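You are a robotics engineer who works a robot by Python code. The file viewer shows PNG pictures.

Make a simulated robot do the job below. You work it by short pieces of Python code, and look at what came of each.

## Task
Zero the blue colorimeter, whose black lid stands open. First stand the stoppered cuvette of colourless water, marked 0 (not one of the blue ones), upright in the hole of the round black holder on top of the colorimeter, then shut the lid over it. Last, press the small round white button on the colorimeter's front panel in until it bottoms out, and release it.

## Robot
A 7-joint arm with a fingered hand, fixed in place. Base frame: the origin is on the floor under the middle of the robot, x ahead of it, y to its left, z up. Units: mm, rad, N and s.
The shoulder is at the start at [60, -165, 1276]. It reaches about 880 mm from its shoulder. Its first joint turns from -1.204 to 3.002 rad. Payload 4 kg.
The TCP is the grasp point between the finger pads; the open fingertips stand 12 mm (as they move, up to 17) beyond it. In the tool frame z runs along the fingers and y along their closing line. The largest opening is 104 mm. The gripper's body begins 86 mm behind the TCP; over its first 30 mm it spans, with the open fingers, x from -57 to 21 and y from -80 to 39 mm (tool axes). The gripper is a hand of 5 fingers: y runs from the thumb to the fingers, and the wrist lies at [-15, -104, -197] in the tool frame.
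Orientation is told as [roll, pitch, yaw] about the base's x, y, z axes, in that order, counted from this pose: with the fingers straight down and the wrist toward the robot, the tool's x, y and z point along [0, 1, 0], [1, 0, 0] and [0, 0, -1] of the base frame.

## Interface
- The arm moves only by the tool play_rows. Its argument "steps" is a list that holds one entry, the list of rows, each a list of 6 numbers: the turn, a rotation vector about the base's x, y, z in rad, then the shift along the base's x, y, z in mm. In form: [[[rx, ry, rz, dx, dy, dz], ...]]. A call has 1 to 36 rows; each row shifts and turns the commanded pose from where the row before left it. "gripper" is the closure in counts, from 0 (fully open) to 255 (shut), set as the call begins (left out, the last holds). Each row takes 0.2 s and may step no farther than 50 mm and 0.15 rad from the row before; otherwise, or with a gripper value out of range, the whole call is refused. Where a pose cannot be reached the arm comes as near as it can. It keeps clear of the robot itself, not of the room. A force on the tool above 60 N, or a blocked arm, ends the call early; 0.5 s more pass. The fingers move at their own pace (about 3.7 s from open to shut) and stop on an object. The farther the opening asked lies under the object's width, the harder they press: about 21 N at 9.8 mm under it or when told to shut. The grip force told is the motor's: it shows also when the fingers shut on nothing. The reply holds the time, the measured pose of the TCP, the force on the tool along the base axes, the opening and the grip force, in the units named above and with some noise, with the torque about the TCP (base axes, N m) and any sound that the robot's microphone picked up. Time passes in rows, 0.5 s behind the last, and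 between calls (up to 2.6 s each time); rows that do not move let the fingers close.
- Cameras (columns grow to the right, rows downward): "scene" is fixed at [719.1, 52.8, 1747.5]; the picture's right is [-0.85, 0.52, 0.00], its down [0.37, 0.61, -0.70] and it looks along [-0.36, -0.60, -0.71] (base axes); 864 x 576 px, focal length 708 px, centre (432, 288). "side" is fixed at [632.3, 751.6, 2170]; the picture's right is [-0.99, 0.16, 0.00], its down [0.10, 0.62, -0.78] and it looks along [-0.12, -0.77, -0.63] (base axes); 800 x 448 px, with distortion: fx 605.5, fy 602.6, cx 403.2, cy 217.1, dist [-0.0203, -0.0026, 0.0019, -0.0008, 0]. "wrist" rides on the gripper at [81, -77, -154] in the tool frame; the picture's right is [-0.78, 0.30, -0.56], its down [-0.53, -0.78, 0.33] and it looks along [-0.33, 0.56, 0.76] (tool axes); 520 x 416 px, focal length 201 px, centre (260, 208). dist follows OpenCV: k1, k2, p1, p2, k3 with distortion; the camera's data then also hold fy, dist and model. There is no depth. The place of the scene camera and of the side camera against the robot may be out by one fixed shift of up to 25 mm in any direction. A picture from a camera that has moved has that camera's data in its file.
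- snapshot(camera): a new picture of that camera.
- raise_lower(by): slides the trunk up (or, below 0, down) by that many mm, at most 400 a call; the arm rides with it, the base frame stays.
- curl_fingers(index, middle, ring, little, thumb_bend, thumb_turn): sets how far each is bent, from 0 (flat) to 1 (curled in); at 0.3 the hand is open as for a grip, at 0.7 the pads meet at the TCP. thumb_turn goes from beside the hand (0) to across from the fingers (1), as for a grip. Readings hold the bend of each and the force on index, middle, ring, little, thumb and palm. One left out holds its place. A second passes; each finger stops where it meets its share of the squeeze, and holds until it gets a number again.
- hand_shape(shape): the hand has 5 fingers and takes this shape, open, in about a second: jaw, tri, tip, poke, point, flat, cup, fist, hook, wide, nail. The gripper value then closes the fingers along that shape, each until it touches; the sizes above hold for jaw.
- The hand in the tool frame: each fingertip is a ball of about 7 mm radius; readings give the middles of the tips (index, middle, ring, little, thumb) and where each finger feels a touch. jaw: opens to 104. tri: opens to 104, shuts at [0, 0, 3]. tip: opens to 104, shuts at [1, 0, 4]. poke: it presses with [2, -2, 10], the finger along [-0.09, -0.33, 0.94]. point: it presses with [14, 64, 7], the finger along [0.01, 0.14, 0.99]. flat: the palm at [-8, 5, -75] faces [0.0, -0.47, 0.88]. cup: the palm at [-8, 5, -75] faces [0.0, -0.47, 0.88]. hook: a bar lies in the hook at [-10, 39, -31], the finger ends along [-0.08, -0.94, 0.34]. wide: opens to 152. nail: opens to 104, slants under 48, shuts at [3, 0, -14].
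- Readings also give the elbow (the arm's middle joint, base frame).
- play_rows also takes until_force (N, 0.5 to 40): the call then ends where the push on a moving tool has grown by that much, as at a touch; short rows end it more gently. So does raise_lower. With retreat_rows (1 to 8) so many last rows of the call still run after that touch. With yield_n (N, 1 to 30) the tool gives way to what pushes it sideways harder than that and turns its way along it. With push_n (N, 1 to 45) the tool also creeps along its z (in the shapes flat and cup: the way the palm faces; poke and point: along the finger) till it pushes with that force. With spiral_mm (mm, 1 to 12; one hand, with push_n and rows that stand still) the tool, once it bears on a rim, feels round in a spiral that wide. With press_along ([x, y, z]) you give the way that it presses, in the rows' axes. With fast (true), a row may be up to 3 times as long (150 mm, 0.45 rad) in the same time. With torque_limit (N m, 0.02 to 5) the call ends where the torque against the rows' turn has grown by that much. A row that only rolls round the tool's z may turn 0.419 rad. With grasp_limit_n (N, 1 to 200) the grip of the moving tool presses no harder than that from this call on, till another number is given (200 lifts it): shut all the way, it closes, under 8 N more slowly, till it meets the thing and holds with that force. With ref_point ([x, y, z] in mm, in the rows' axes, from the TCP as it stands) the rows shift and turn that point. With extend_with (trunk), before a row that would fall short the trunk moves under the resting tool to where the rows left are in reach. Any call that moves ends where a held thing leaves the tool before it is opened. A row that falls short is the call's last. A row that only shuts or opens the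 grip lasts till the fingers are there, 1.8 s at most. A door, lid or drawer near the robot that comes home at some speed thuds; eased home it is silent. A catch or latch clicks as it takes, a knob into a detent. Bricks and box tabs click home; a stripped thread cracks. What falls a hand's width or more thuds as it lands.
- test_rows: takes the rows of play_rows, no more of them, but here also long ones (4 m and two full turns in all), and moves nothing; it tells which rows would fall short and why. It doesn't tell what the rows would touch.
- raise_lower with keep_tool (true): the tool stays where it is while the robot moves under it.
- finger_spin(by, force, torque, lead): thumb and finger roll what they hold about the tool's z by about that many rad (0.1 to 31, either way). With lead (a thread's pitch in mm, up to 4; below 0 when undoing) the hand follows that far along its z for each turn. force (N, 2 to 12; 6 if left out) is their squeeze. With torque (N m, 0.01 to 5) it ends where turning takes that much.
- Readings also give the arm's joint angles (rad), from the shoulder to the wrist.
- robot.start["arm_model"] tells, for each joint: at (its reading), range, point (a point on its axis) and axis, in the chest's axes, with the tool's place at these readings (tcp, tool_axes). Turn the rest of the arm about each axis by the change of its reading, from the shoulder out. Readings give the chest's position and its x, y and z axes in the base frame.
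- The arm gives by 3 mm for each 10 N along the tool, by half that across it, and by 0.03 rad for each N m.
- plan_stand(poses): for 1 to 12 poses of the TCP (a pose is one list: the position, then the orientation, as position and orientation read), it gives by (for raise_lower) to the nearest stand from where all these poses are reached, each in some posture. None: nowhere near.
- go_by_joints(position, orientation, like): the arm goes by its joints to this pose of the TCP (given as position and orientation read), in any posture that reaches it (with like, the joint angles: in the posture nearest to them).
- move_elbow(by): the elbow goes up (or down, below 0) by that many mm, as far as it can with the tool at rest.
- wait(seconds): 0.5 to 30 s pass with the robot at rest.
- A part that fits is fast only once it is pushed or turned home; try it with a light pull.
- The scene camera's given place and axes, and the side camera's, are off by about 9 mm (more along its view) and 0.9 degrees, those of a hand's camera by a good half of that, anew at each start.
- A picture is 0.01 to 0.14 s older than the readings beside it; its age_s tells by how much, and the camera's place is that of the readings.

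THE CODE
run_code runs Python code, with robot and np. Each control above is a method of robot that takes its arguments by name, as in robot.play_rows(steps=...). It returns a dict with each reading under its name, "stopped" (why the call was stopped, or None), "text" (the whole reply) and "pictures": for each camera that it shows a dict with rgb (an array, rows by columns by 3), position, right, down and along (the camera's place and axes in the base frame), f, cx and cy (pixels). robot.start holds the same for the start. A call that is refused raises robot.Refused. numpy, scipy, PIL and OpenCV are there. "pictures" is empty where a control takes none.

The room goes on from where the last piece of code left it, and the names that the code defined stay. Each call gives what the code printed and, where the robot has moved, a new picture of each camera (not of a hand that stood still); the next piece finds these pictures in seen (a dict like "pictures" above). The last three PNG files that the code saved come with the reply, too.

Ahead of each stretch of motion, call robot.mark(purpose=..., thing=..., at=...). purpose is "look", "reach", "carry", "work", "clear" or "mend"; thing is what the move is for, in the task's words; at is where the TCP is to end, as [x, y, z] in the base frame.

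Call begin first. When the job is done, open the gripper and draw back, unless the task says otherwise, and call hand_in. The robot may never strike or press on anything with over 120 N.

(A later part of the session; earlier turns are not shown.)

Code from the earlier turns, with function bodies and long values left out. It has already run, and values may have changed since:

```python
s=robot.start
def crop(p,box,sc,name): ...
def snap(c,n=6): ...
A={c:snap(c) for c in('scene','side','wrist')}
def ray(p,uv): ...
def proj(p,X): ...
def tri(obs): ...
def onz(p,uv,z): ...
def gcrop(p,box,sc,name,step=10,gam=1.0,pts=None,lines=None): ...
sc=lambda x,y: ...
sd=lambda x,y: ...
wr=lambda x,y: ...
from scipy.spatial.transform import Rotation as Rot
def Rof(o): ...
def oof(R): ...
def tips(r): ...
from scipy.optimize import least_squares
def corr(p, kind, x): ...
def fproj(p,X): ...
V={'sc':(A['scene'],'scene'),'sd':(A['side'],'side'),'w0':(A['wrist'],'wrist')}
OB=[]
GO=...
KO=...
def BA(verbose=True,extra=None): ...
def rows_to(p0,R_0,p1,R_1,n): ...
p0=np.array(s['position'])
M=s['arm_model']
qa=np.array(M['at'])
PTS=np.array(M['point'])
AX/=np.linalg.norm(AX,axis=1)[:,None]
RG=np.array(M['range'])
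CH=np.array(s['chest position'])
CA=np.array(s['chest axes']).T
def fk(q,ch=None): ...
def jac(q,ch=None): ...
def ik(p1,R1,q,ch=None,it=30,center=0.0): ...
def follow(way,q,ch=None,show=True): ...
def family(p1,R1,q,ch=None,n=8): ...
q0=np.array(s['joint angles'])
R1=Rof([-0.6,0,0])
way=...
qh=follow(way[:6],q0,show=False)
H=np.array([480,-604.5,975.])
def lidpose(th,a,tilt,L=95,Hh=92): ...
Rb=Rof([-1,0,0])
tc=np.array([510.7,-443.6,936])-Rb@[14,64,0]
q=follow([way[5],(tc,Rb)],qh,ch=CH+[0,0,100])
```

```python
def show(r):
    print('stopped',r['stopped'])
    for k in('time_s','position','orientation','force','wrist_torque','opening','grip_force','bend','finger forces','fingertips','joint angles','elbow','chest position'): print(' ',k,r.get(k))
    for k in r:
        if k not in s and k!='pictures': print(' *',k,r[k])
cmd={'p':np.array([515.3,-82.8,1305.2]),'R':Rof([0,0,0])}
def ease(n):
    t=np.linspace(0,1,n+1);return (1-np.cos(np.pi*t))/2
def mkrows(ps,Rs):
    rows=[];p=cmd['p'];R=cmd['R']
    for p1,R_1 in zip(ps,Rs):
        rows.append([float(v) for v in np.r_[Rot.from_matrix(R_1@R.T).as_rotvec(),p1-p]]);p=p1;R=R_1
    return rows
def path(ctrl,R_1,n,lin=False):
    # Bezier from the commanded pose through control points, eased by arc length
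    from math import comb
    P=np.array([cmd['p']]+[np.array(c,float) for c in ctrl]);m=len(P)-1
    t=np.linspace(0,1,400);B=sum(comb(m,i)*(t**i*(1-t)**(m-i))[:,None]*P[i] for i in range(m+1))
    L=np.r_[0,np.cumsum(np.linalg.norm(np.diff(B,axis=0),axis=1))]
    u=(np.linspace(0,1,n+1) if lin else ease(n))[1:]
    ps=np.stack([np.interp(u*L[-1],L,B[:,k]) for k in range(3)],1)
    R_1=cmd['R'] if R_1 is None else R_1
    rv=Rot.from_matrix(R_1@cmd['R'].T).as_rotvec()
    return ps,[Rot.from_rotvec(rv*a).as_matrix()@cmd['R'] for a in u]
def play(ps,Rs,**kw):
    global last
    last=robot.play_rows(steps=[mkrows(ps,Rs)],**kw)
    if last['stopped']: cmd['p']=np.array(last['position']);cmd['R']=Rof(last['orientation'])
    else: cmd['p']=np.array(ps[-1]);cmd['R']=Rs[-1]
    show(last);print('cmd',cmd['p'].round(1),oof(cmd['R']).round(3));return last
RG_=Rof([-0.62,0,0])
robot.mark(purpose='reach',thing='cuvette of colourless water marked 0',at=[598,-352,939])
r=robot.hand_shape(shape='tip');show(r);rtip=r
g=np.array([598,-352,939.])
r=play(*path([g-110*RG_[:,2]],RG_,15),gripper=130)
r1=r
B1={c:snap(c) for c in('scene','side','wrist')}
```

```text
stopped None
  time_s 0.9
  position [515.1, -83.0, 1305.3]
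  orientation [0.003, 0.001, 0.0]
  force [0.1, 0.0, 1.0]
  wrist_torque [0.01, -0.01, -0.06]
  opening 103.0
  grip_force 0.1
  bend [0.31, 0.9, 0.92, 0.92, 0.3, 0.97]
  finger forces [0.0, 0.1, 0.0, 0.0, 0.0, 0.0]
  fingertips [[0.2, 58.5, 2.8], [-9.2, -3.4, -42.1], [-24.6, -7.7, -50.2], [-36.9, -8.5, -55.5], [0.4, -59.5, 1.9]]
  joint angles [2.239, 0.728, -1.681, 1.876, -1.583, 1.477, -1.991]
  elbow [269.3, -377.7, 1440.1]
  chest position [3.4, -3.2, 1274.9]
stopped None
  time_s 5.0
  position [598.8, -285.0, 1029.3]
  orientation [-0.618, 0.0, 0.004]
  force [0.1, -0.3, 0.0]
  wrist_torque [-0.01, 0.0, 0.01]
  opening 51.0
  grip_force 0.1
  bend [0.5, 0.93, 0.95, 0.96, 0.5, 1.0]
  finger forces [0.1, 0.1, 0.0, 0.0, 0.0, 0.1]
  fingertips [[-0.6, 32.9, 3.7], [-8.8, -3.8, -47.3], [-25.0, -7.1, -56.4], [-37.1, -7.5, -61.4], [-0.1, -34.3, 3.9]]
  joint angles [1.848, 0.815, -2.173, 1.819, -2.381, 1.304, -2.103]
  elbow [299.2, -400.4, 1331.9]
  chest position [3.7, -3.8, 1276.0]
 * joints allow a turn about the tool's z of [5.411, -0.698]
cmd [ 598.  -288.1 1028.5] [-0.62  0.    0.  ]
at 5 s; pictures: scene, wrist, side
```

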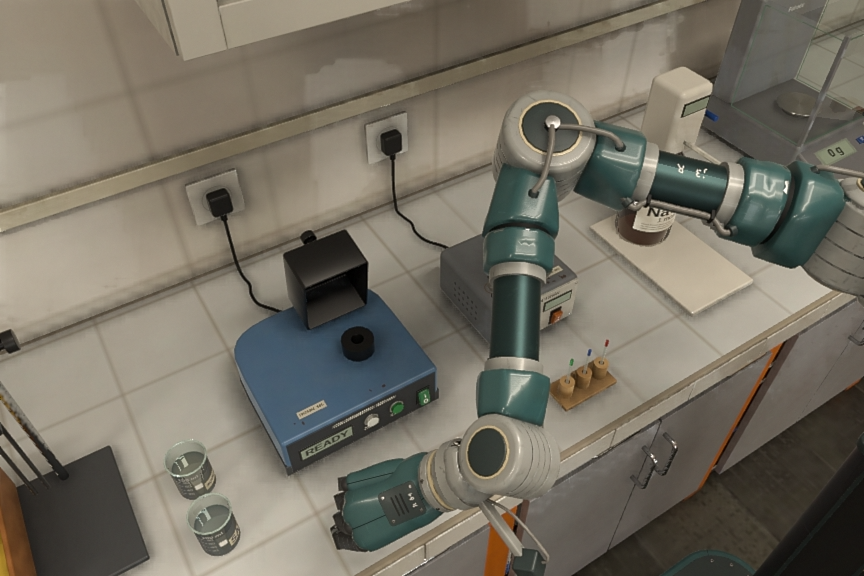

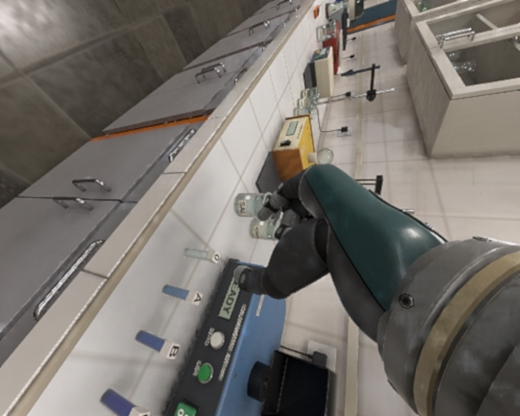

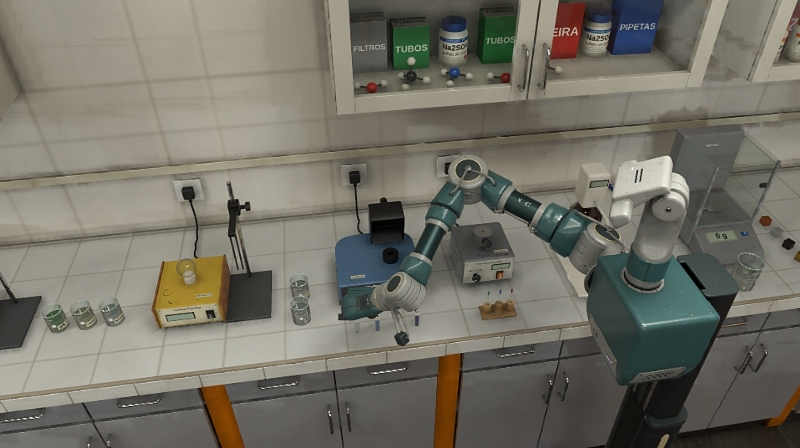

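```python
gcrop(B1['wrist'],(170,180,300,310),9,'a.png',gam=0.8)
gcrop(B1['wrist'],(90,300,350,416),5,'b.png',gam=0.65)
gcrop(B1['side'],(325,190,440,350),8,'c.png',gam=0.7)
CAMP=np.array([81.4,-76.8,-154.2])
for p,r in((s['pictures']['wrist'],s),(r1['pictures'].get('wrist'),r1),(B1['wrist'],r1)):
    if p is None: continue
    Rw=Rof(r['orientation']);print(p['position'],Rw.T@(p['position']-r['position']),np.round([Rw.T@p[k] for k in('right','down','along')],4))
for i in range(4):
    p=robot.snapshot(camera='wrist')['pictures']['wrist'];print(p['position'],p['right'],p['along'])
```

```text
[ 439.1   -1.4 1459.7] [  82.26320207  -76.45456182 -154.27752773] [[-0.7751  0.2947 -0.5589]
 [-0.5348 -0.777   0.3322]
 [-0.3364  0.5563  0.7599]]
[ 521.4 -129.9 1107.5] [  81.35428905  -76.77898246 -153.78061486] [[-0.7751  0.298  -0.5572]
 [-0.5361 -0.7766  0.3307]
 [-0.3342  0.5551  0.7617]]
[ 521.4 -129.9 1107.5] [ 0.2992 -0.3077  0.9032] [ 0.558  -0.7115 -0.4272]
[ 521.4 -129.9 1107.5] [ 0.2992 -0.3077  0.9032] [ 0.558  -0.7115 -0.4272]
[ 521.4 -129.9 1107.5] [ 0.2992 -0.3077  0.9032] [ 0.558  -0.7115 -0.4272]
[ 521.4 -129.9 1107.5] [ 0.2992 -0.3077  0.9032] [ 0.558  -0.7115 -0.4272]
at 5 s; pictures: a.png, b.png, c.png
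```

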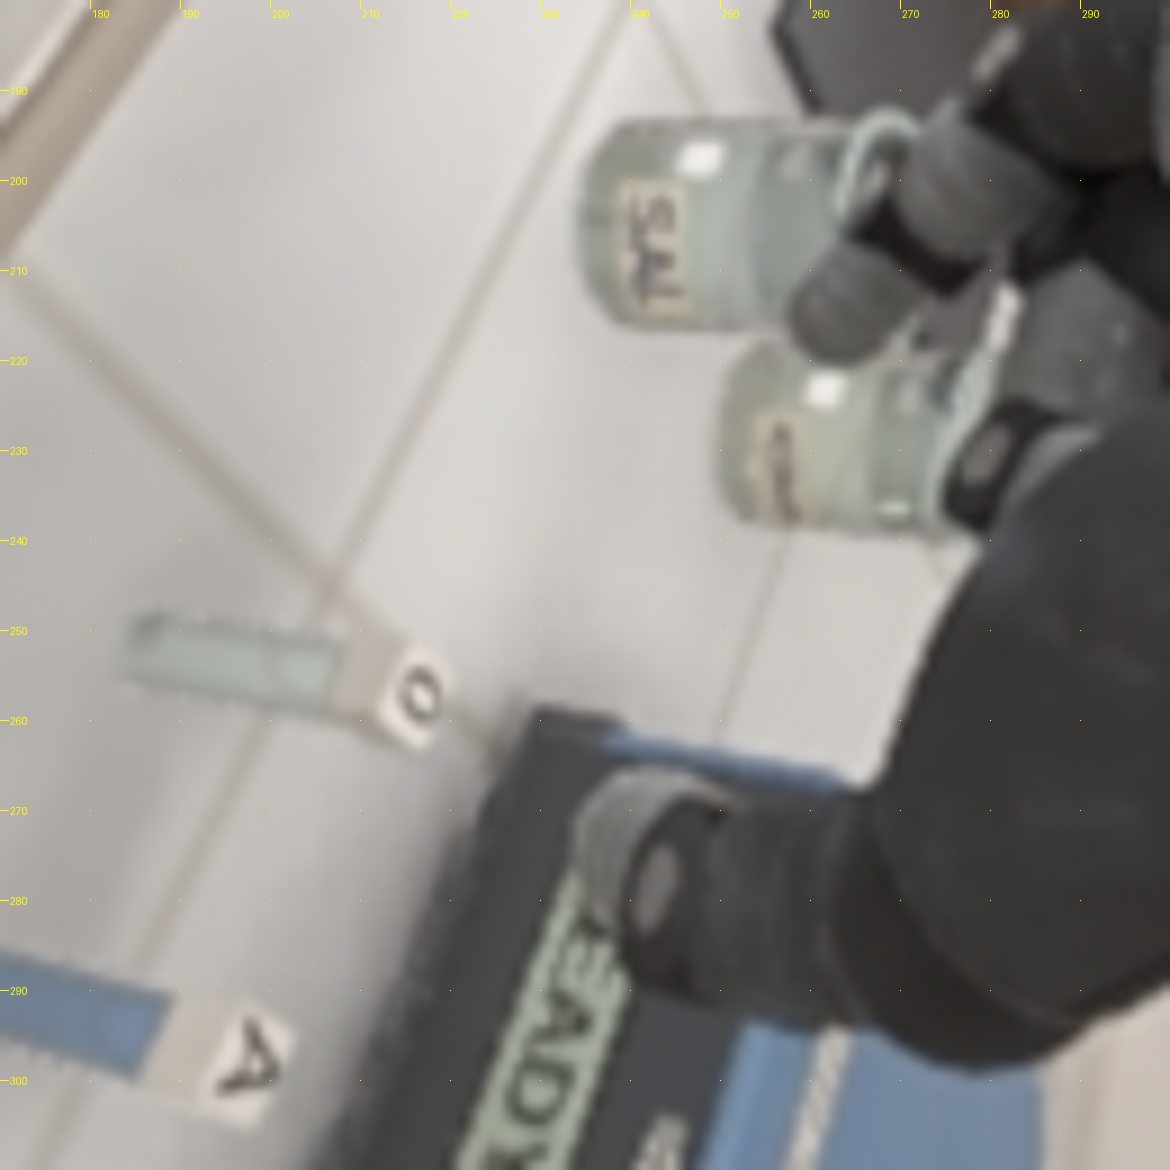

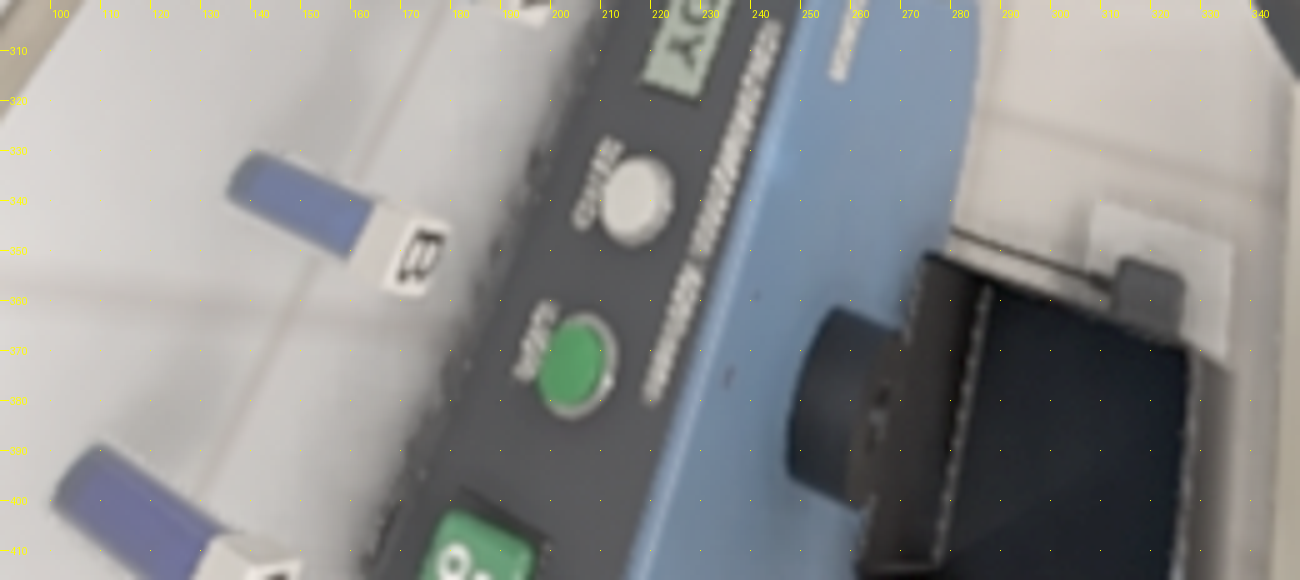

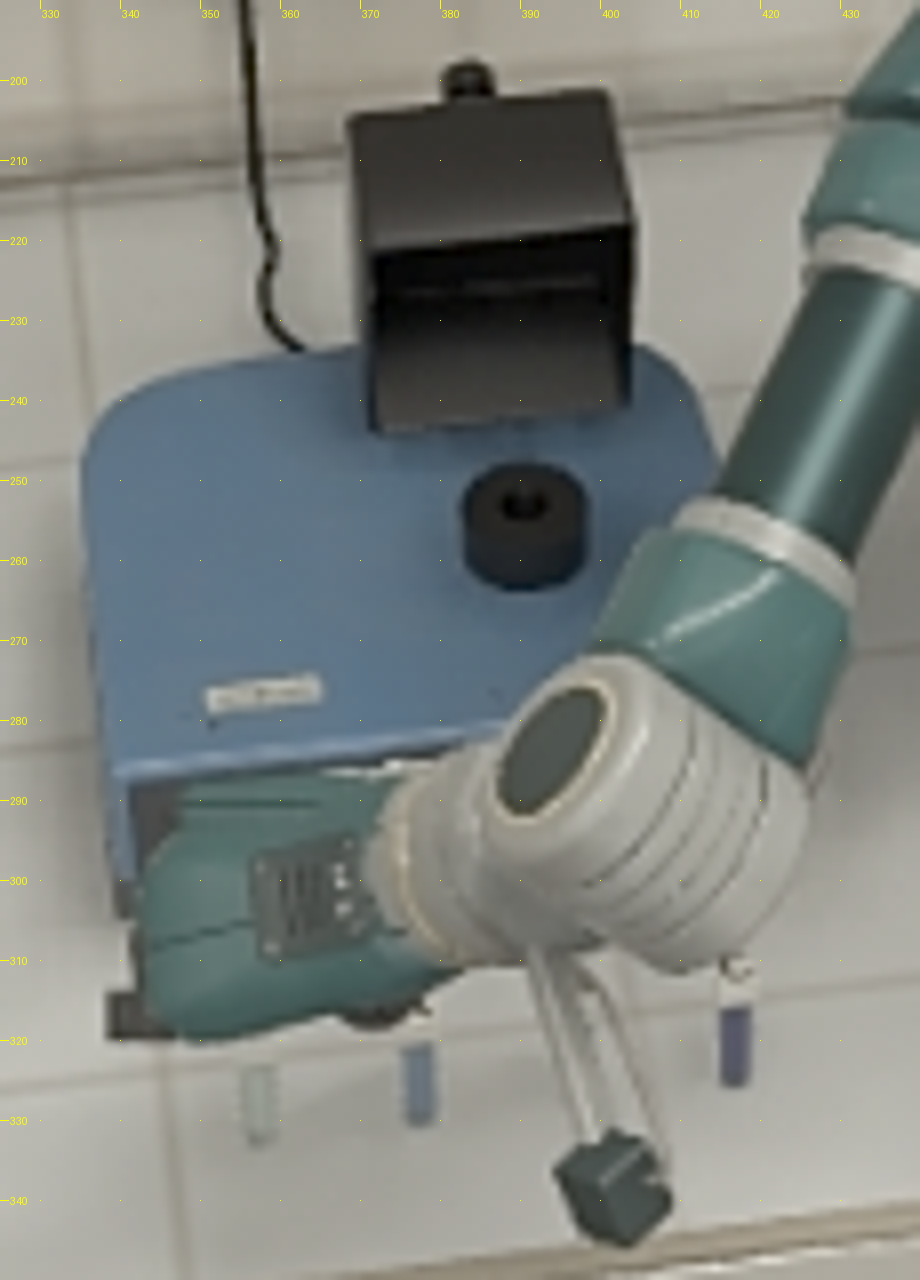

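```python
V['w1']=(B1['wrist'],'wrist')
a=lambda x,y:(170+x/9,180+y/9)
b=lambda x,y:(90+x/5,300+y/5)
c=lambda x,y:(325+x/8,190+y/8)
OB+=[('w1','0top',a(419,696),0.5),('w1','Atop',a(248,1061),0.5),('w1','Btop',b(416,256),0.5),('w1','0bot',a(145,645),1),('w1','Cbot',b(90,485),2),
('w1','BFL',a(535,706),1),('w1','white',b(634,202),0.7),('w1','green',b(571,364),0.7),('w1','hole',b(880,413),1),('w1','hingeL',b(926,253),0.8),('w1','lidFL',b(1193,346),1),
('sd','hole',c(524,505),0.5),('sd','hingeR',c(630,408),0.9)]
GO+=[('w1',1,0)+a(328,591),('w1',0,0)+b(301,309)]
GO=[g_ for g_ in GO if g_[:3]!=('sc',-1,1)]
def tool2base(r,X): return np.array(r['position'])+Rof(r['orientation'])@np.array(X,float)
KO+=[('w1',tool2base(r1,[0,33,3.8]),a(843,312),0.8)]
def extra(P,g):
    return [(P['0top'][2]-P['Atop'][2])/0.3,(P['Btop'][2]-P['Atop'][2])/0.3,(P['Btop'][2]-P['Ctop'][2])/0.3,(P['0top'][:2]-P['0bot'][:2])/0.5,(P['Ctop'][:2]-P['Cbot'][:2])/0.5,
            (P['hingeL'][2]-P['hingeR'][2])/0.5,(P['lidFL'][2]-P['lidFR'][2])/0.5,(P['lidBL'][2]-P['lidBR'][2])/0.5,(P['0bot'][2]-g[2]-1.5)/1.5]
XC,XG,PT=BA(extra=extra)
```

```text
('sc', '0bot') [-0.2 -2. ]
('sc', 1, 0) [-2.3 -1.3]
('sd', 3, 0) [-2.4  1.1]
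('w0', -1, 0) [-0.1  2.5]
('w1', 0, 0) [-2.6  0.3]
cost 35.37673132266502 137
[[-0.002  0.001  0.005]
 [ 1.756  0.873 -8.877]
 [ 0.009 -0.007 -0.003]
 [-1.601 -0.788  3.063]
 [-0.003 -0.002 -0.001]
 [ 4.752  3.324 -4.769]
 [ 6.473  8.294  7.245]]
grid [ 465.279 -388.75   887.197    0.008  165.821  164.232] [1.29 2.57 2.05 0.   0.93 1.19]
0bot [ 600.2 -350.5  887.6] [1.1 2.2 2.1]
0top [ 600.  -350.8  944.6] [1.1 2.1 1.5]
Atop [ 545.3 -351.3  944.6] [1.  2.2 1.5]
BFL [ 640.6 -451.6  897. ] [1.5 3.6 3.3]
BFR [ 399.8 -453.4  898.8] [2.4 5.  6.3]
Btop [ 490.1 -351.7  944.5] [1.1 2.2 1.5]
Cbot [ 435.2 -352.4  887.6] [1.3 2.3 2.7]
Ctop [ 435.3 -352.4  944.5] [1.3 2.2 1.5]
TFL [ 635.4 -456.6  966. ] [1.5 4.9 5.8]
TFR [ 405.1 -452.7  973.7] [2.5 4.9 6.3]
green [ 472.4 -444.1  936.9] [1.4 3.2 2.3]
hingeL [ 528.7 -605.1  981.2] [1.5 3.8 2.2]
hingeR [ 433.6 -605.6  981.2] [1.9 3.6 2.2]
hole [ 481.6 -540.6  995.7] [1.4 3.1 2.1]
knob [ 482.5 -676.8 1087. ] [2.2 6.8 5. ]
lidBL [ 530.5 -649.2 1096.7] [2.1 6.  4.5]
lidBR [ 434.3 -651.  1096.7] [2.3 6.1 4.5]
lidFL [ 529.1 -584.5 1084.7] [1.5 3.2 1.8]
lidFR [ 434.2 -586.1 1084.7] [1.8 3.2 1.8]
white [ 512.  -442.3  938.4] [1.3 3.3 2.3]
at 5 s; pictures: none, as the robot has not moved
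```

```python
g=np.array([600,-350.8,939.6])-4*RG_[:,2]
robot.mark(purpose='reach',thing='cuvette of colourless water marked 0',at=g.round(1).tolist())
r=play(*path([g-25*RG_[:,2]],RG_,7),gripper=170);r2=r
B2={c:snap(c) for c in('scene','side','wrist')}
print(B2['wrist']['position'],tool2base(r2,CAMP))
w=corr(B2['wrist'],'wrist',XC)
gcrop(B2['wrist'],(180,200,300,310),10,'a.png',gam=0.8,pts=fproj(w,np.vstack([tips(r)[[0,4]],PT['0top'],PT['0bot']])))
gcrop(B2['scene'],(300,440,420,550),9,'b.png',gam=0.7,pts=fproj(corr(B2['scene'],'scene',XC),tips(r)[[0,4]]))
gcrop(B2['wrist'],(80,270,350,416),5,'c.png',gam=0.8)
```

```text
stopped None
  time_s 6.8
  position [597.6, -332.0, 964.2]
  orientation [-0.618, 0.002, 0.004]
  force [0.7, 0.4, 0.3]
  wrist_torque [0.0, 0.01, 0.05]
  opening 34.0
  grip_force 0.1
  bend [0.56, 0.93, 0.95, 0.96, 0.57, 1.0]
  finger forces [0.1, 0.1, 0.0, 0.0, 0.0, 0.0]
  fingertips [[0.2, 24.2, 3.5], [-8.8, -3.8, -47.3], [-25.2, -7.2, -54.3], [-36.7, -8.2, -61.5], [0.3, -24.8, 3.3]]
  joint angles [1.728, 0.869, -2.224, 1.733, -2.519, 1.164, -2.065]
  elbow [287.6, -413.8, 1298.6]
  chest position [3.7, -4.2, 1276.0]
 * joints allow a turn about the tool's z of [5.585, -0.698]
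cmd [ 600.  -333.9  963.2] [-0.62  0.    0.  ]
[ 521.2 -177.2 1040.4] [ 520.33504452 -176.619207   1042.86877286]
at 7 s; pictures: scene, wrist, side, a.png, b.png, c.png
```

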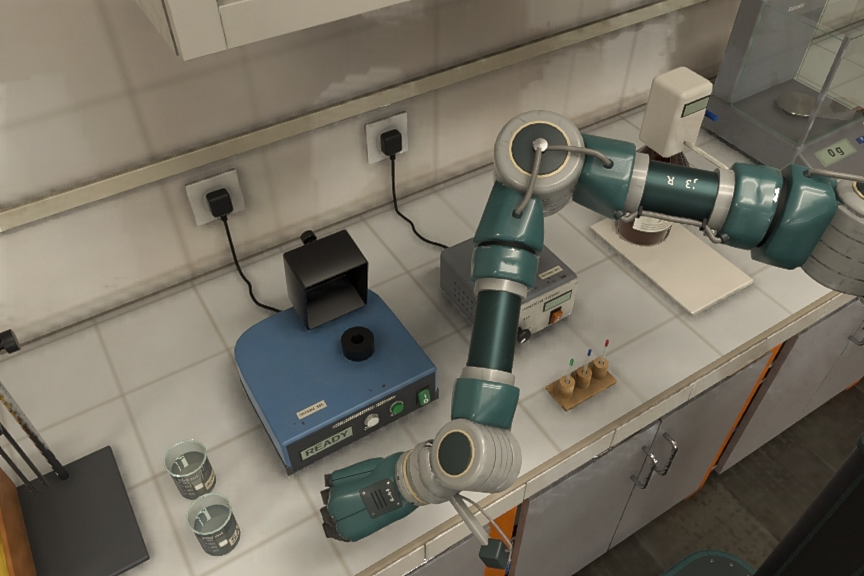

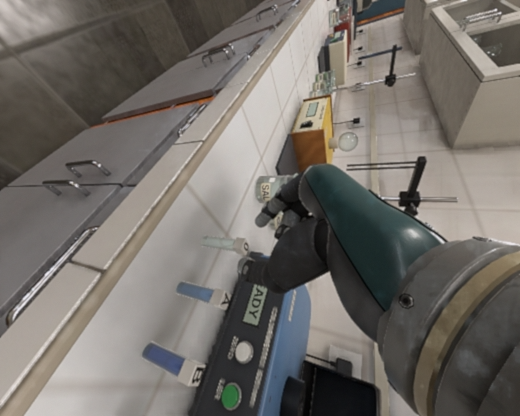

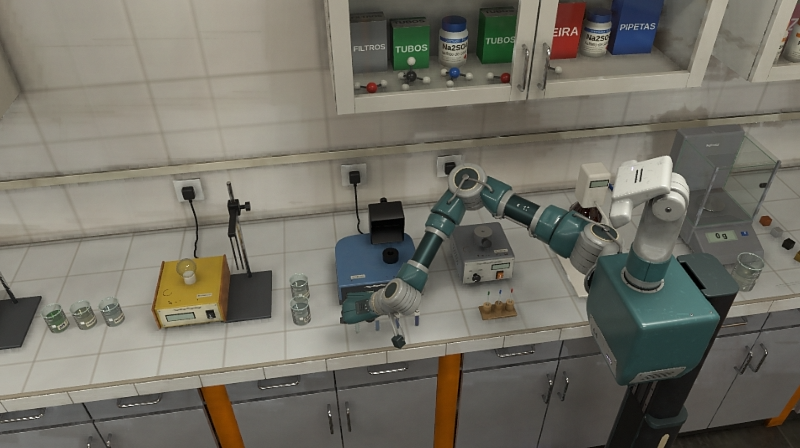

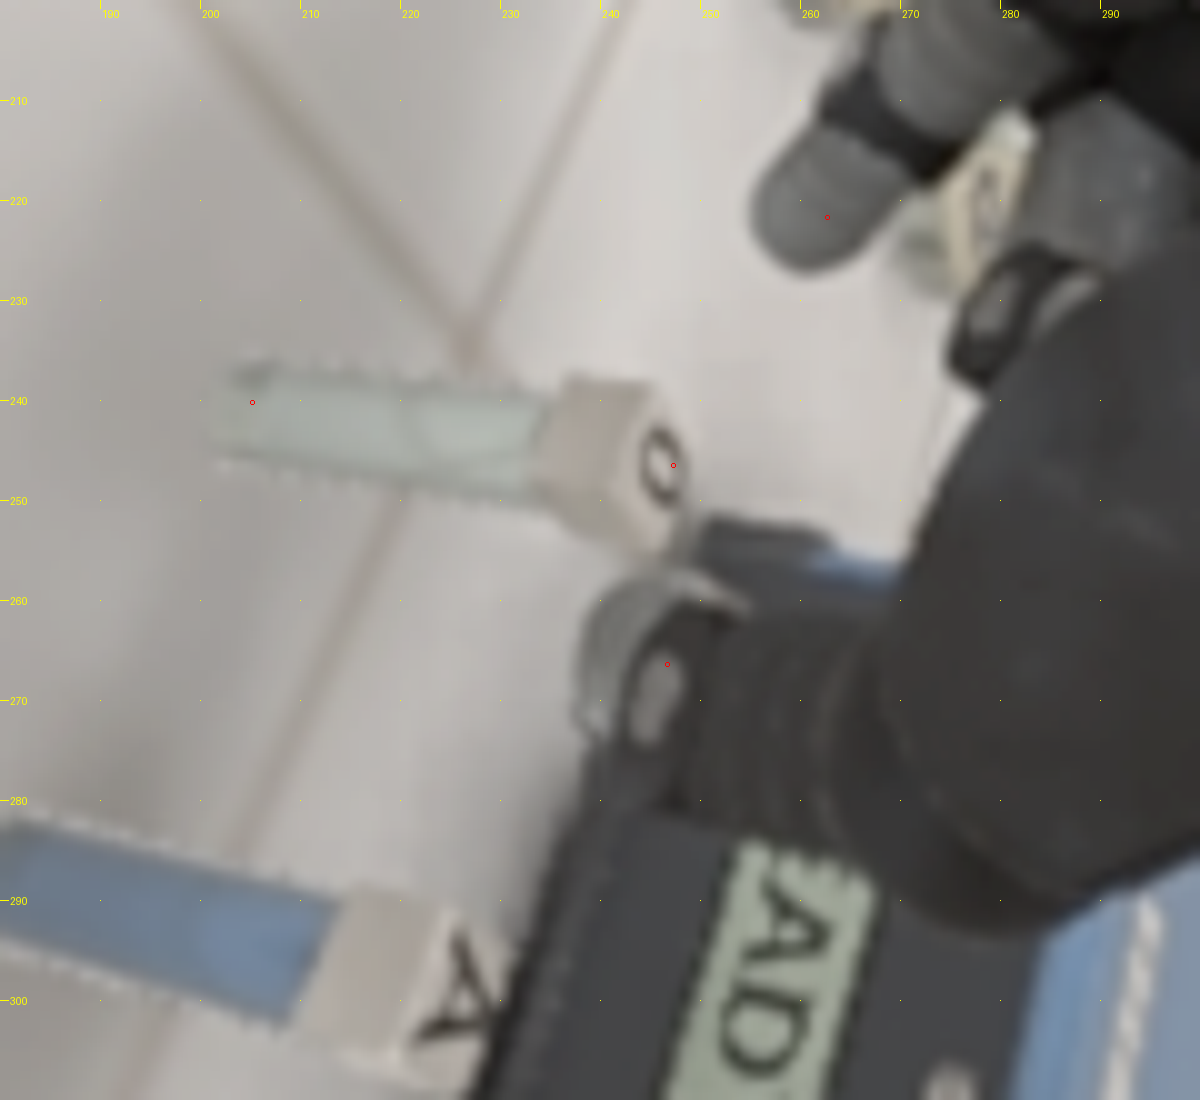

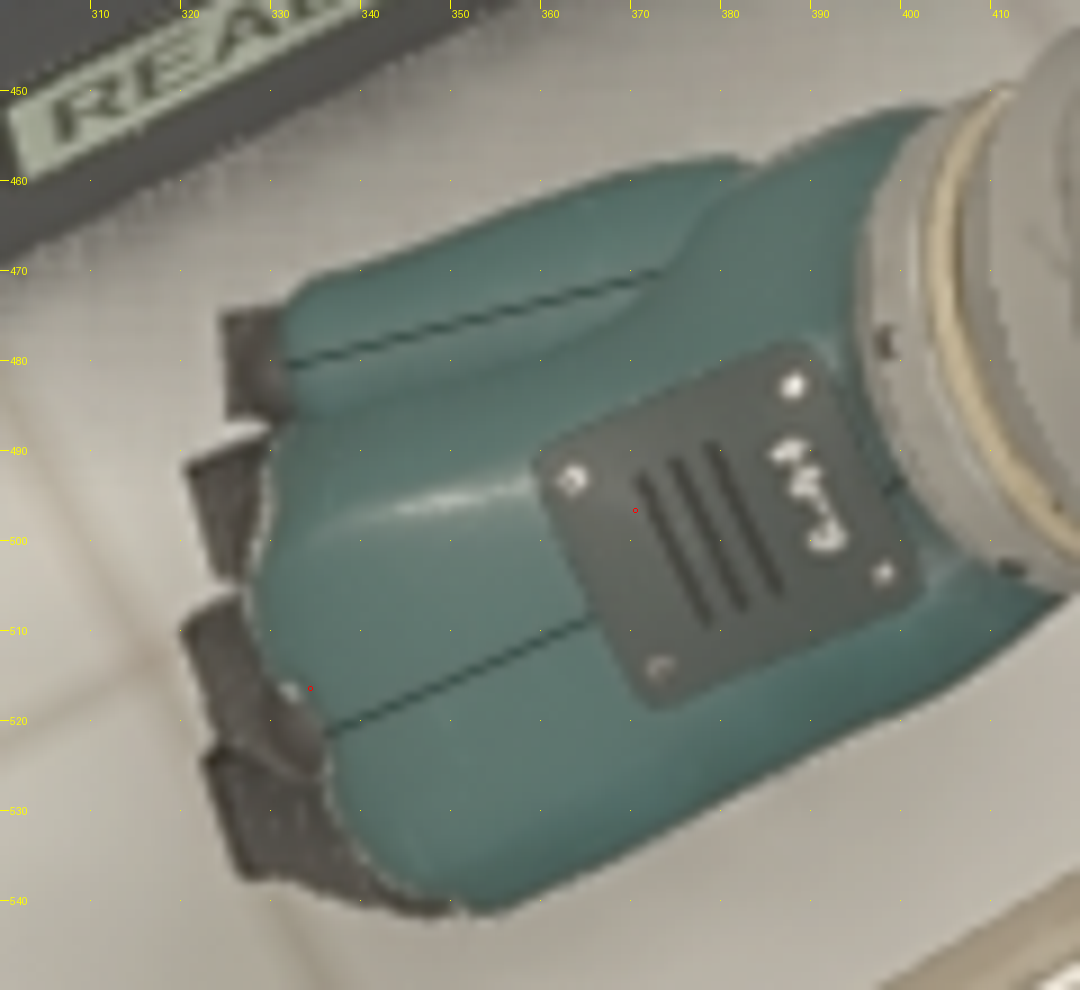

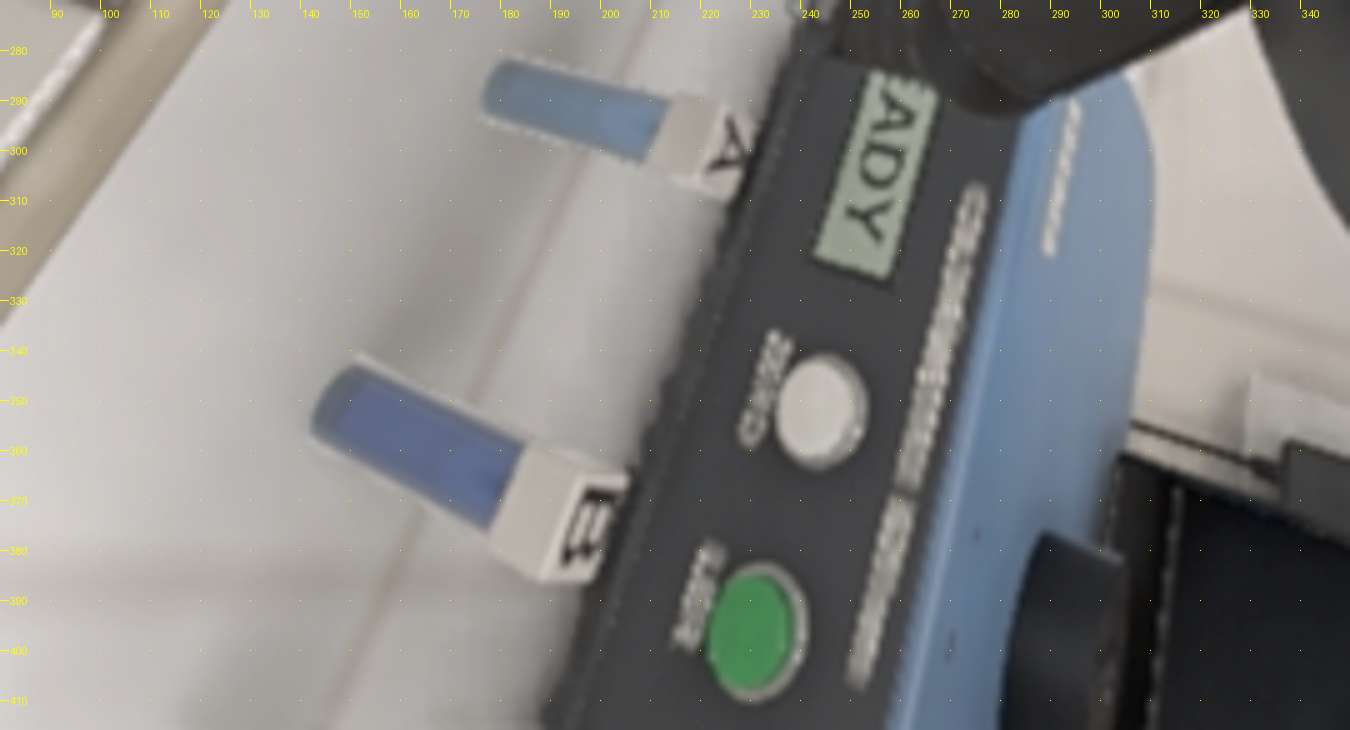

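```python
CT=np.array([[-0.7751,0.2975,-0.5575],[-0.5350,-0.7772,0.3312],[-0.3345,0.5555,0.7612]]).T
U,_,Vt=np.linalg.svd(CT);CT=U@Vt;CAMP=np.array([81.35,-76.8,-154.0])
def tcp_from(p):
    Cc=np.stack([p['right'],p['down'],p['along']],1);U,_,Vt=np.linalg.svd(Cc@CT.T);R=U@Vt
    return p['position']-R@CAMP,R
for p,r_ in((A['wrist'],s),(B1['wrist'],r1),(B2['wrist'],r2),(seen['wrist'],r2)):
    t,R=tcp_from(p);print(t.round(1),oof(R).round(4),r_['position'],r_['orientation'])
gcrop(A['scene'],(570,330,665,420),10,'a.png',gam=0.8)
gcrop(B1['scene'],(370,475,430,535),12,'b.png',gam=0.8)
```

```text
[ 515.9  -82.6 1305.6] [ 0.0018 -0.001  -0.0015] [515.4, -83.2, 1305.1] [0.003, 0.001, 0.0]
[ 598.8 -285.1 1029. ] [-0.618   0.0009  0.0043] [598.8, -285.0, 1029.3] [-0.618, 0.0, 0.004]
[ 598.6 -332.2  961.6] [-0.6166  0.0022  0.0051] [597.6, -332.0, 964.2] [-0.618, 0.002, 0.004]
[ 598.6 -332.2  961.6] [-0.6166  0.0022  0.0051] [597.6, -332.0, 964.2] [-0.618, 0.002, 0.004]
at 7 s; pictures: a.png, b.png
```

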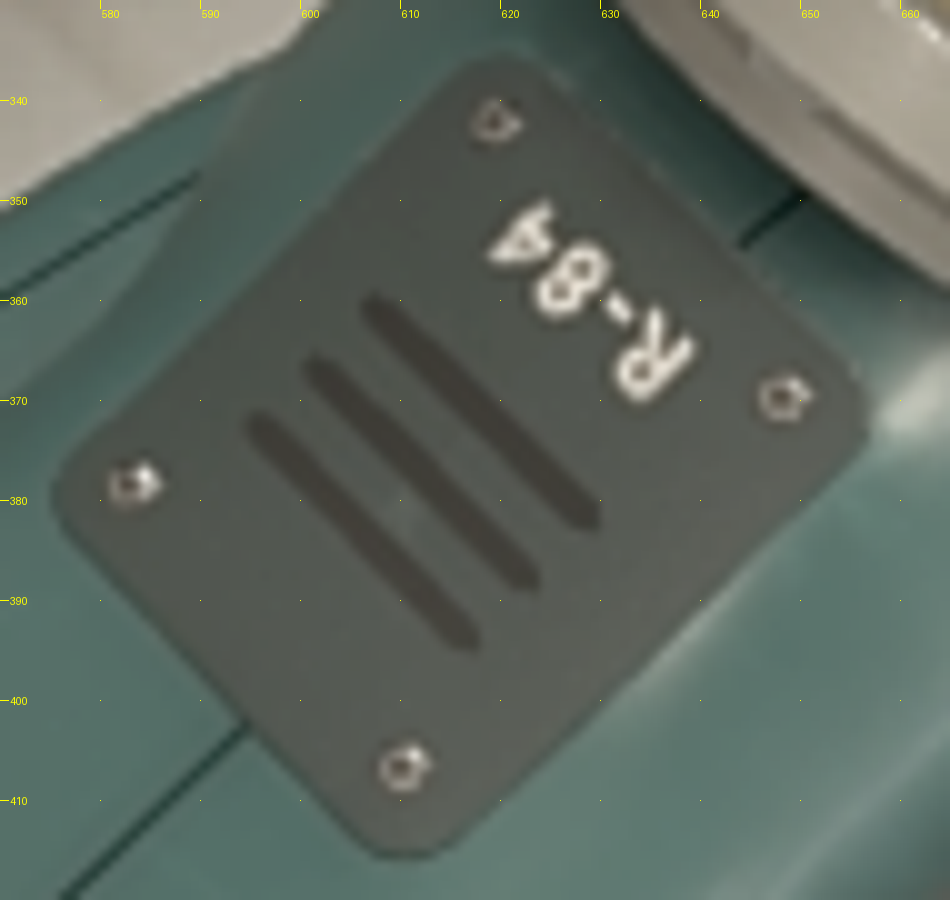

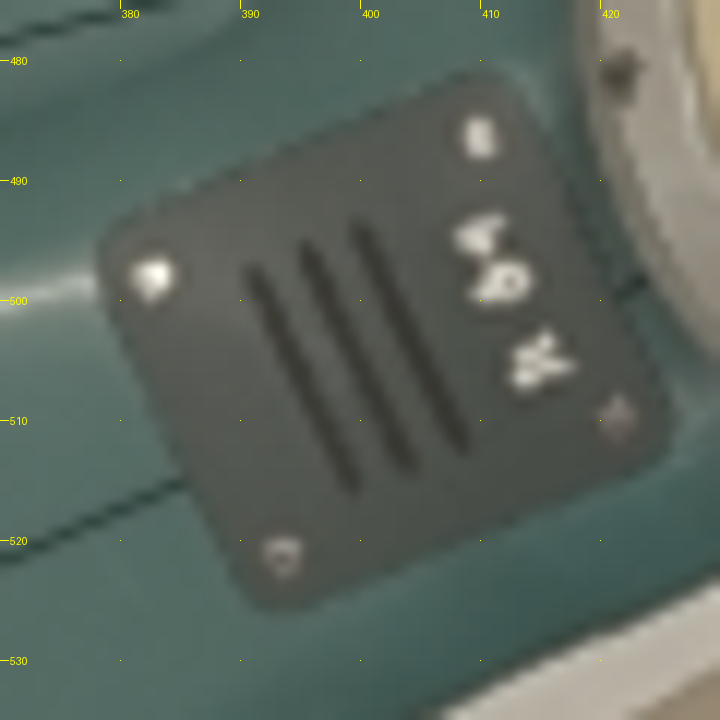

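```python
V['w2']=(B2['wrist'],'wrist')
a=lambda x,y:(180+x/10,200+y/10)
c=lambda x,y:(80+x/5,270+y/5)
OB+=[('w2','0top',a(662,466),0.5),('w2','Atop',a(461,990),0.6),('w2','Btop',c(590,526),0.6),('w2','0bot',a(236,408),1.2),('w2','BFL',a(708,517),1),
('w2','white',c(815,412),0.6),('w2','green',c(751,632),0.6),('w2','hingeL',c(1122,451),0.8)]
GO+=[('w2',1,0)+a(470,340)]
# tool-fixed known points seen by the wrist camera
TK=[('w0',[6.3,58.5,3],(265,193.5),1.5),('w0',[-11,59.3,4],(277,201.5),1),('w0',[-27.8,59.3,-0.4],(290,207.8),1),('w0',[0,-60,2],(231,309),2),
    ('w1',[0,33,3.8],(263.9,214.4),0.7),('w2',[0.2,24.2,3.6],(261.3,220.8),0.7)]
KO=[k for k in KO if k[0] in('sc','sd')]
b1=lambda x,y:(370+x/12,475+y/12);b2=lambda x,y:(300+x/9,440+y/9)
TO=[('sc','w0',0,(619.5,342.1)),('sc','w0',1,(648.3,369.8)),('sc','w0',2,(610.3,406.8)),('sc','w0',3,(583.2,378.4)),
('sc','w1',0,b1(479,137)),('sc','w1',1,b1(617,416)),('sc','w1',2,b1(283,555)),('sc','w1',3,b1(151,279)),
('sc','w2',0,b2(793,385)),('sc','w2',1,b2(883,572)),('sc','w2',2,b2(660,668)),('sc','w2',3,b2(572,479))]
def BA(verbose=True,extra=None):
    names=sorted({o[1] for o in OB}); names=[n for n in names if sum(o[1]==n for o in OB)>1]
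    W=[k for k in V if V[k][1]=='wrist'];TP={k:tcp_from(V[k][0]) for k in W}
    n0=27+3*len(names);n1=n0+6*len(W)
    x0=np.zeros(n1+12); x0[:21]=XC; x0[21:27]=XG; x0[n1:]=np.tile([-10,-20,-130],4)
    for i,n in enumerate(names): x0[27+3*i:30+3*i]=tri([(corr(*V[o[0]],x0),o[2]) for o in OB if o[1]==n])[0]
    def cams(x):
        C={};T={}
        for k,(p,kind) in V.items():
            if kind=='wrist':
                d=x[n0+6*W.index(k):][:6];t=TP[k][0]+d[:3];R=Rot.from_rotvec(d[3:]).as_matrix()@TP[k][1];T[k]=(t,R)
                p=dict(p);p['position']=t+R@CAMP;p['right'],p['down'],p['along']=(R@CT).T
            C[k]=corr(p,kind,x)
        return C,T
    def res(x,show=False):
        C,T=cams(x)
        P={n:x[27+3*i:30+3*i] for i,n in enumerate(names)}
        r=[];lab=[]
        for c,n,uv,sg in OB:
            if n in P: r.append((fproj(C[c],P[n])-uv)/sg);lab.append((c,n))
        g=x[21:27];ex=np.array([np.cos(g[3]),np.sin(g[3]),0]);ey=np.array([np.sin(g[3]),-np.cos(g[3]),0])
        for c,i,j,u,v in GO: r.append((fproj(C[c],g[:3]+i*g[4]*ex+j*g[5]*ey)-(u,v))/1.0);lab.append((c,i,j))
        for c,X,uv,sg in KO: r.append((fproj(C[c],X)-uv)/sg);lab.append((c,'K',uv))
        for c,X,uv,sg in TK: r.append((fproj(C[c],T[c][0]+T[c][1]@X)-uv)/sg);lab.append((c,'TK',uv))
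        for c,w,i,uv in TO: r.append((fproj(C[c],T[w][0]+T[w][1]@x[n1+3*i:n1+3*i+3])-uv)/0.4);lab.append((c,w,'TO',i))
        if show:
            for l,e in zip(lab,r):
                if np.abs(e).max()>1.8 or 'TK' in l: print(l,e.round(1))
        r+=[x[0:3]/0.009,x[3:6]/[5,5,8],x[6:9]/0.009,x[9:12]/[5,5,8],x[12:15]/0.0055,x[15:18]/[3,3,4.5],x[18:21]/11,x[n0:n1]/np.tile([.4,.4,.4,.0015,.0015,.0015],len(W))]
        if extra: r+=extra(P,g)
        return np.concatenate([np.atleast_1d(e) for e in r])
    so=least_squares(res,x0,x_scale='jac',loss='soft_l1',f_scale=2);x=so.x
    cov=np.linalg.inv(so.jac.T@so.jac);sdv=np.sqrt(np.diag(cov))
    P={n:x[27+3*i:30+3*i] for i,n in enumerate(names)}
    global CC,TT; CC,TT=cams(x)
    if verbose:
        res(x,True)
        print('cost',so.cost,len(so.fun)-len(x));print(x[:21].reshape(-1,3).round(3));print('grid',x[21:27].round(3),sdv[21:27].round(2));print(x[n0:n1].reshape(-1,6).round(3))
        for i,n in enumerate(names): print(n,P[n].round(1),sdv[27+3*i:30+3*i].round(1))
    return x[:21],x[21:27],P
XC,XG,PT=BA(extra=extra)
def boxl(c,a,h,yaw=0):
    R=Rot.from_euler('z',yaw).as_matrix()
    q=np.array([[1,1,0],[1,-1,0],[-1,-1,0],[-1,1,0],[1,1,0]])*a/2@R.T+c
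    return [q,q-[0,0,h]]+[np.array([k,k-[0,0,h]]) for k in q[:4]]
def circ(c,rad,ax=(0,0,1)):
    ax=np.array(ax,float);u=np.cross(ax,[1,0,0]);u/=np.linalg.norm(u);v=np.cross(ax,u);t=np.linspace(0,2*np.pi,40)[:,None]
    return c+rad*(np.cos(t)*u+np.sin(t)*v)
Ls=[]
for k in('0top','Atop','Btop'): Ls+=boxl(PT[k],13,11)+[circ(PT[k]-[0,0,57],6.25)]
gcrop(B2['wrist'],(130,210,290,400),7,'a.png',lines=[fproj(CC['w2'],L) for L in Ls])
gcrop(A['scene'],(325,445,445,540),9,'b.png',lines=[fproj(CC['sc'],L) for L in Ls])
```

```text
('sc', '0bot') [-0.1 -2.3]
('w0', -1, 0) [-0.1  1.8]
('w1', 0, 0) [-1.9  0.2]
('w0', 'TK', (265, 193.5)) [ 0.8 -0.2]
('w0', 'TK', (277, 201.5)) [ 0.4 -0.1]
('w0', 'TK', (290, 207.8)) [0.5 0.1]
('w0', 'TK', (231, 309)) [ 0.2 -1.2]
('w1', 'TK', (263.9, 214.4)) [-0.5  0.1]
('w2', 'TK', (261.3, 220.8)) [-0.3  0.4]
cost 31.92882150846265 169
[[-0.005  0.003  0.004]
 [ 1.343  0.343 -8.735]
 [ 0.006 -0.006 -0.003]
 [-1.653 -0.703  1.628]
 [-0.003 -0.002  0.002]
 [ 4.476  2.973 -4.671]
 [ 7.916  7.764 11.059]]
grid [ 465.08  -388.     885.56     0.007  166.281  164.319] [1.26 1.92 1.65 0.   0.65 0.95]
[[ 0.027 -0.039  0.005 -0.     0.     0.   ]
 [-0.373  0.367 -0.217  0.    -0.    -0.   ]
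 [ 0.248 -0.321  0.226 -0.     0.    -0.   ]]
0bot [ 600.1 -350.   886. ] [1.  1.5 1.6]
0top [ 600.  -350.2  943.6] [0.9 1.4 1. ]
Atop [ 545.4 -350.3  943.6] [0.9 1.5 1. ]
BFL [ 640.6 -451.8  894.7] [1.3 2.5 2.3]
BFR [ 399.3 -452.2  897.9] [2.3 4.6 6.3]
Btop [ 489.9 -350.9  943.6] [1.  1.6 1.1]
Cbot [ 434.9 -351.4  886.4] [1.3 1.7 2.4]
Ctop [ 434.9 -351.4  943.6] [1.2 1.6 1.1]
TFL [ 635.4 -457.   964. ] [1.4 4.3 5.7]
TFR [ 404.6 -451.9  972.9] [2.5 4.7 6.3]
green [ 471.8 -443.8  935.2] [1.2 2.4 1.5]
hingeL [ 528.4 -606.   978.8] [1.4 2.6 1.7]
hingeR [ 432.6 -606.3  978.8] [1.8 2.6 1.7]
hole [ 481.  -540.9  993.9] [1.4 2.4 2.1]
knob [ 481.6 -678.4 1084.7] [2.2 6.2 5. ]
lidBL [ 529.8 -650.9 1094.4] [2.1 5.5 4.5]
lidBR [ 433.2 -652.5 1094.4] [2.2 5.7 4.5]
lidFL [ 528.5 -585.4 1083.1] [1.5 2.7 1.9]
lidFR [ 433.3 -586.7 1083.1] [1.7 2.7 1.9]
white [ 511.4 -443.1  935.6] [1.1 2.4 1.6]
at 7 s; pictures: a.png, b.png
```

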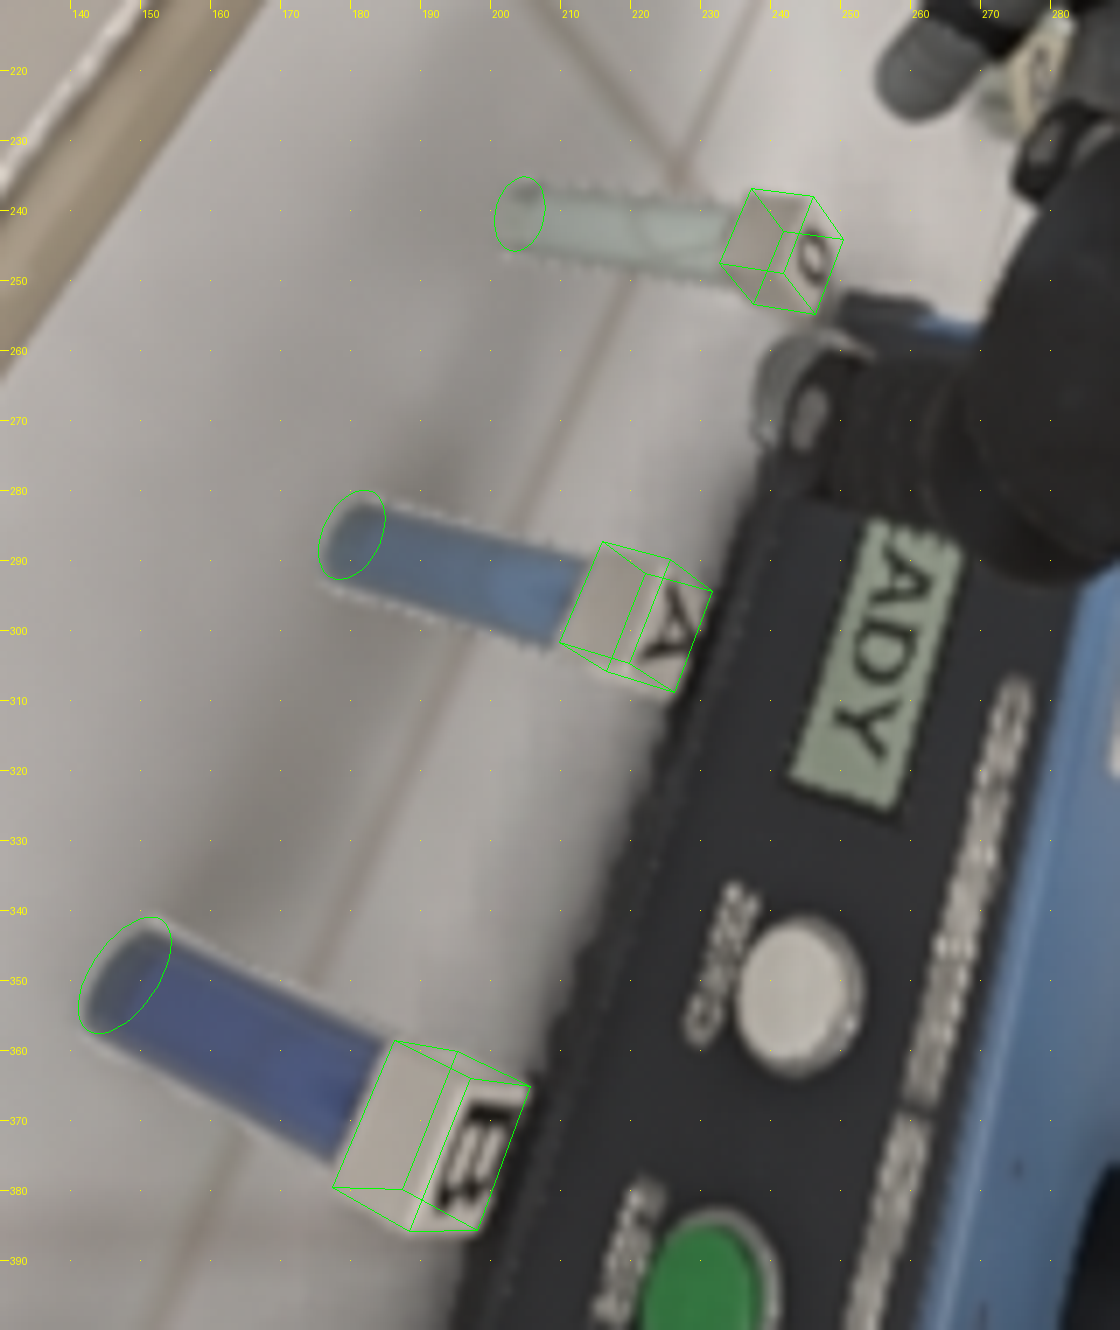

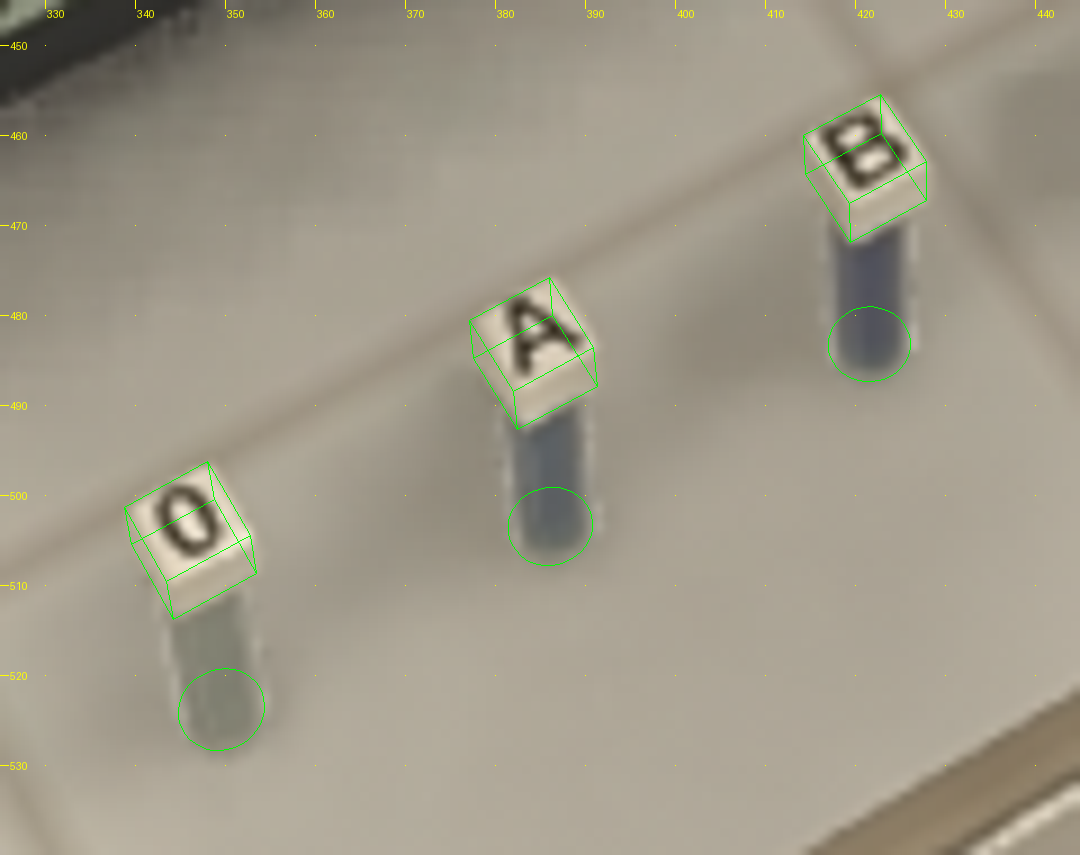

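```python
r=play(*path([[600.7,-349.1,941.6]],RG_,4));r3=r
B3={'wrist':snap('wrist')}
t,R=tcp_from(B3['wrist']);print(t,oof(R),'mid tips',t+R@[0.2,-0.3,3.6])
w=corr(B3['wrist'],'wrist',XC)
gcrop(B3['wrist'],(180,200,300,310),10,'a.png',gam=0.8,lines=[fproj(w,L) for L in Ls])
```

```text
stopped None
  time_s 8.0
  position [600.3, -347.8, 942.6]
  orientation [-0.618, 0.002, 0.004]
  force [-0.7, 0.1, 0.4]
  wrist_torque [0.0, 0.0, 0.01]
  opening 34.0
  grip_force 0.0
  bend [0.56, 0.93, 0.95, 0.96, 0.57, 1.0]
  finger forces [0.0, 0.1, 0.0, 0.0, 0.0, 0.0]
  fingertips [[0.2, 24.2, 3.5], [-8.8, -3.8, -47.3], [-25.2, -7.2, -54.3], [-36.7, -8.2, -61.5], [0.3, -24.8, 3.3]]
  joint angles [1.684, 0.88, -2.234, 1.691, -2.557, 1.115, -2.049]
  elbow [285.5, -416.2, 1290.3]
  chest position [3.6, -4.1, 1276.0]
 * joints allow a turn about the tool's z of [2.618, -0.524]
cmd [ 600.7 -349.1  941.6] [-0.62  0.    0.  ]
[ 599.84294311 -345.69094441  941.57836804] [-0.61750791  0.00213532  0.003931  ] mid tips [ 599.5439842  -347.61348805  938.52804846]
at 8 s; pictures: scene, wrist, side, a.png
```

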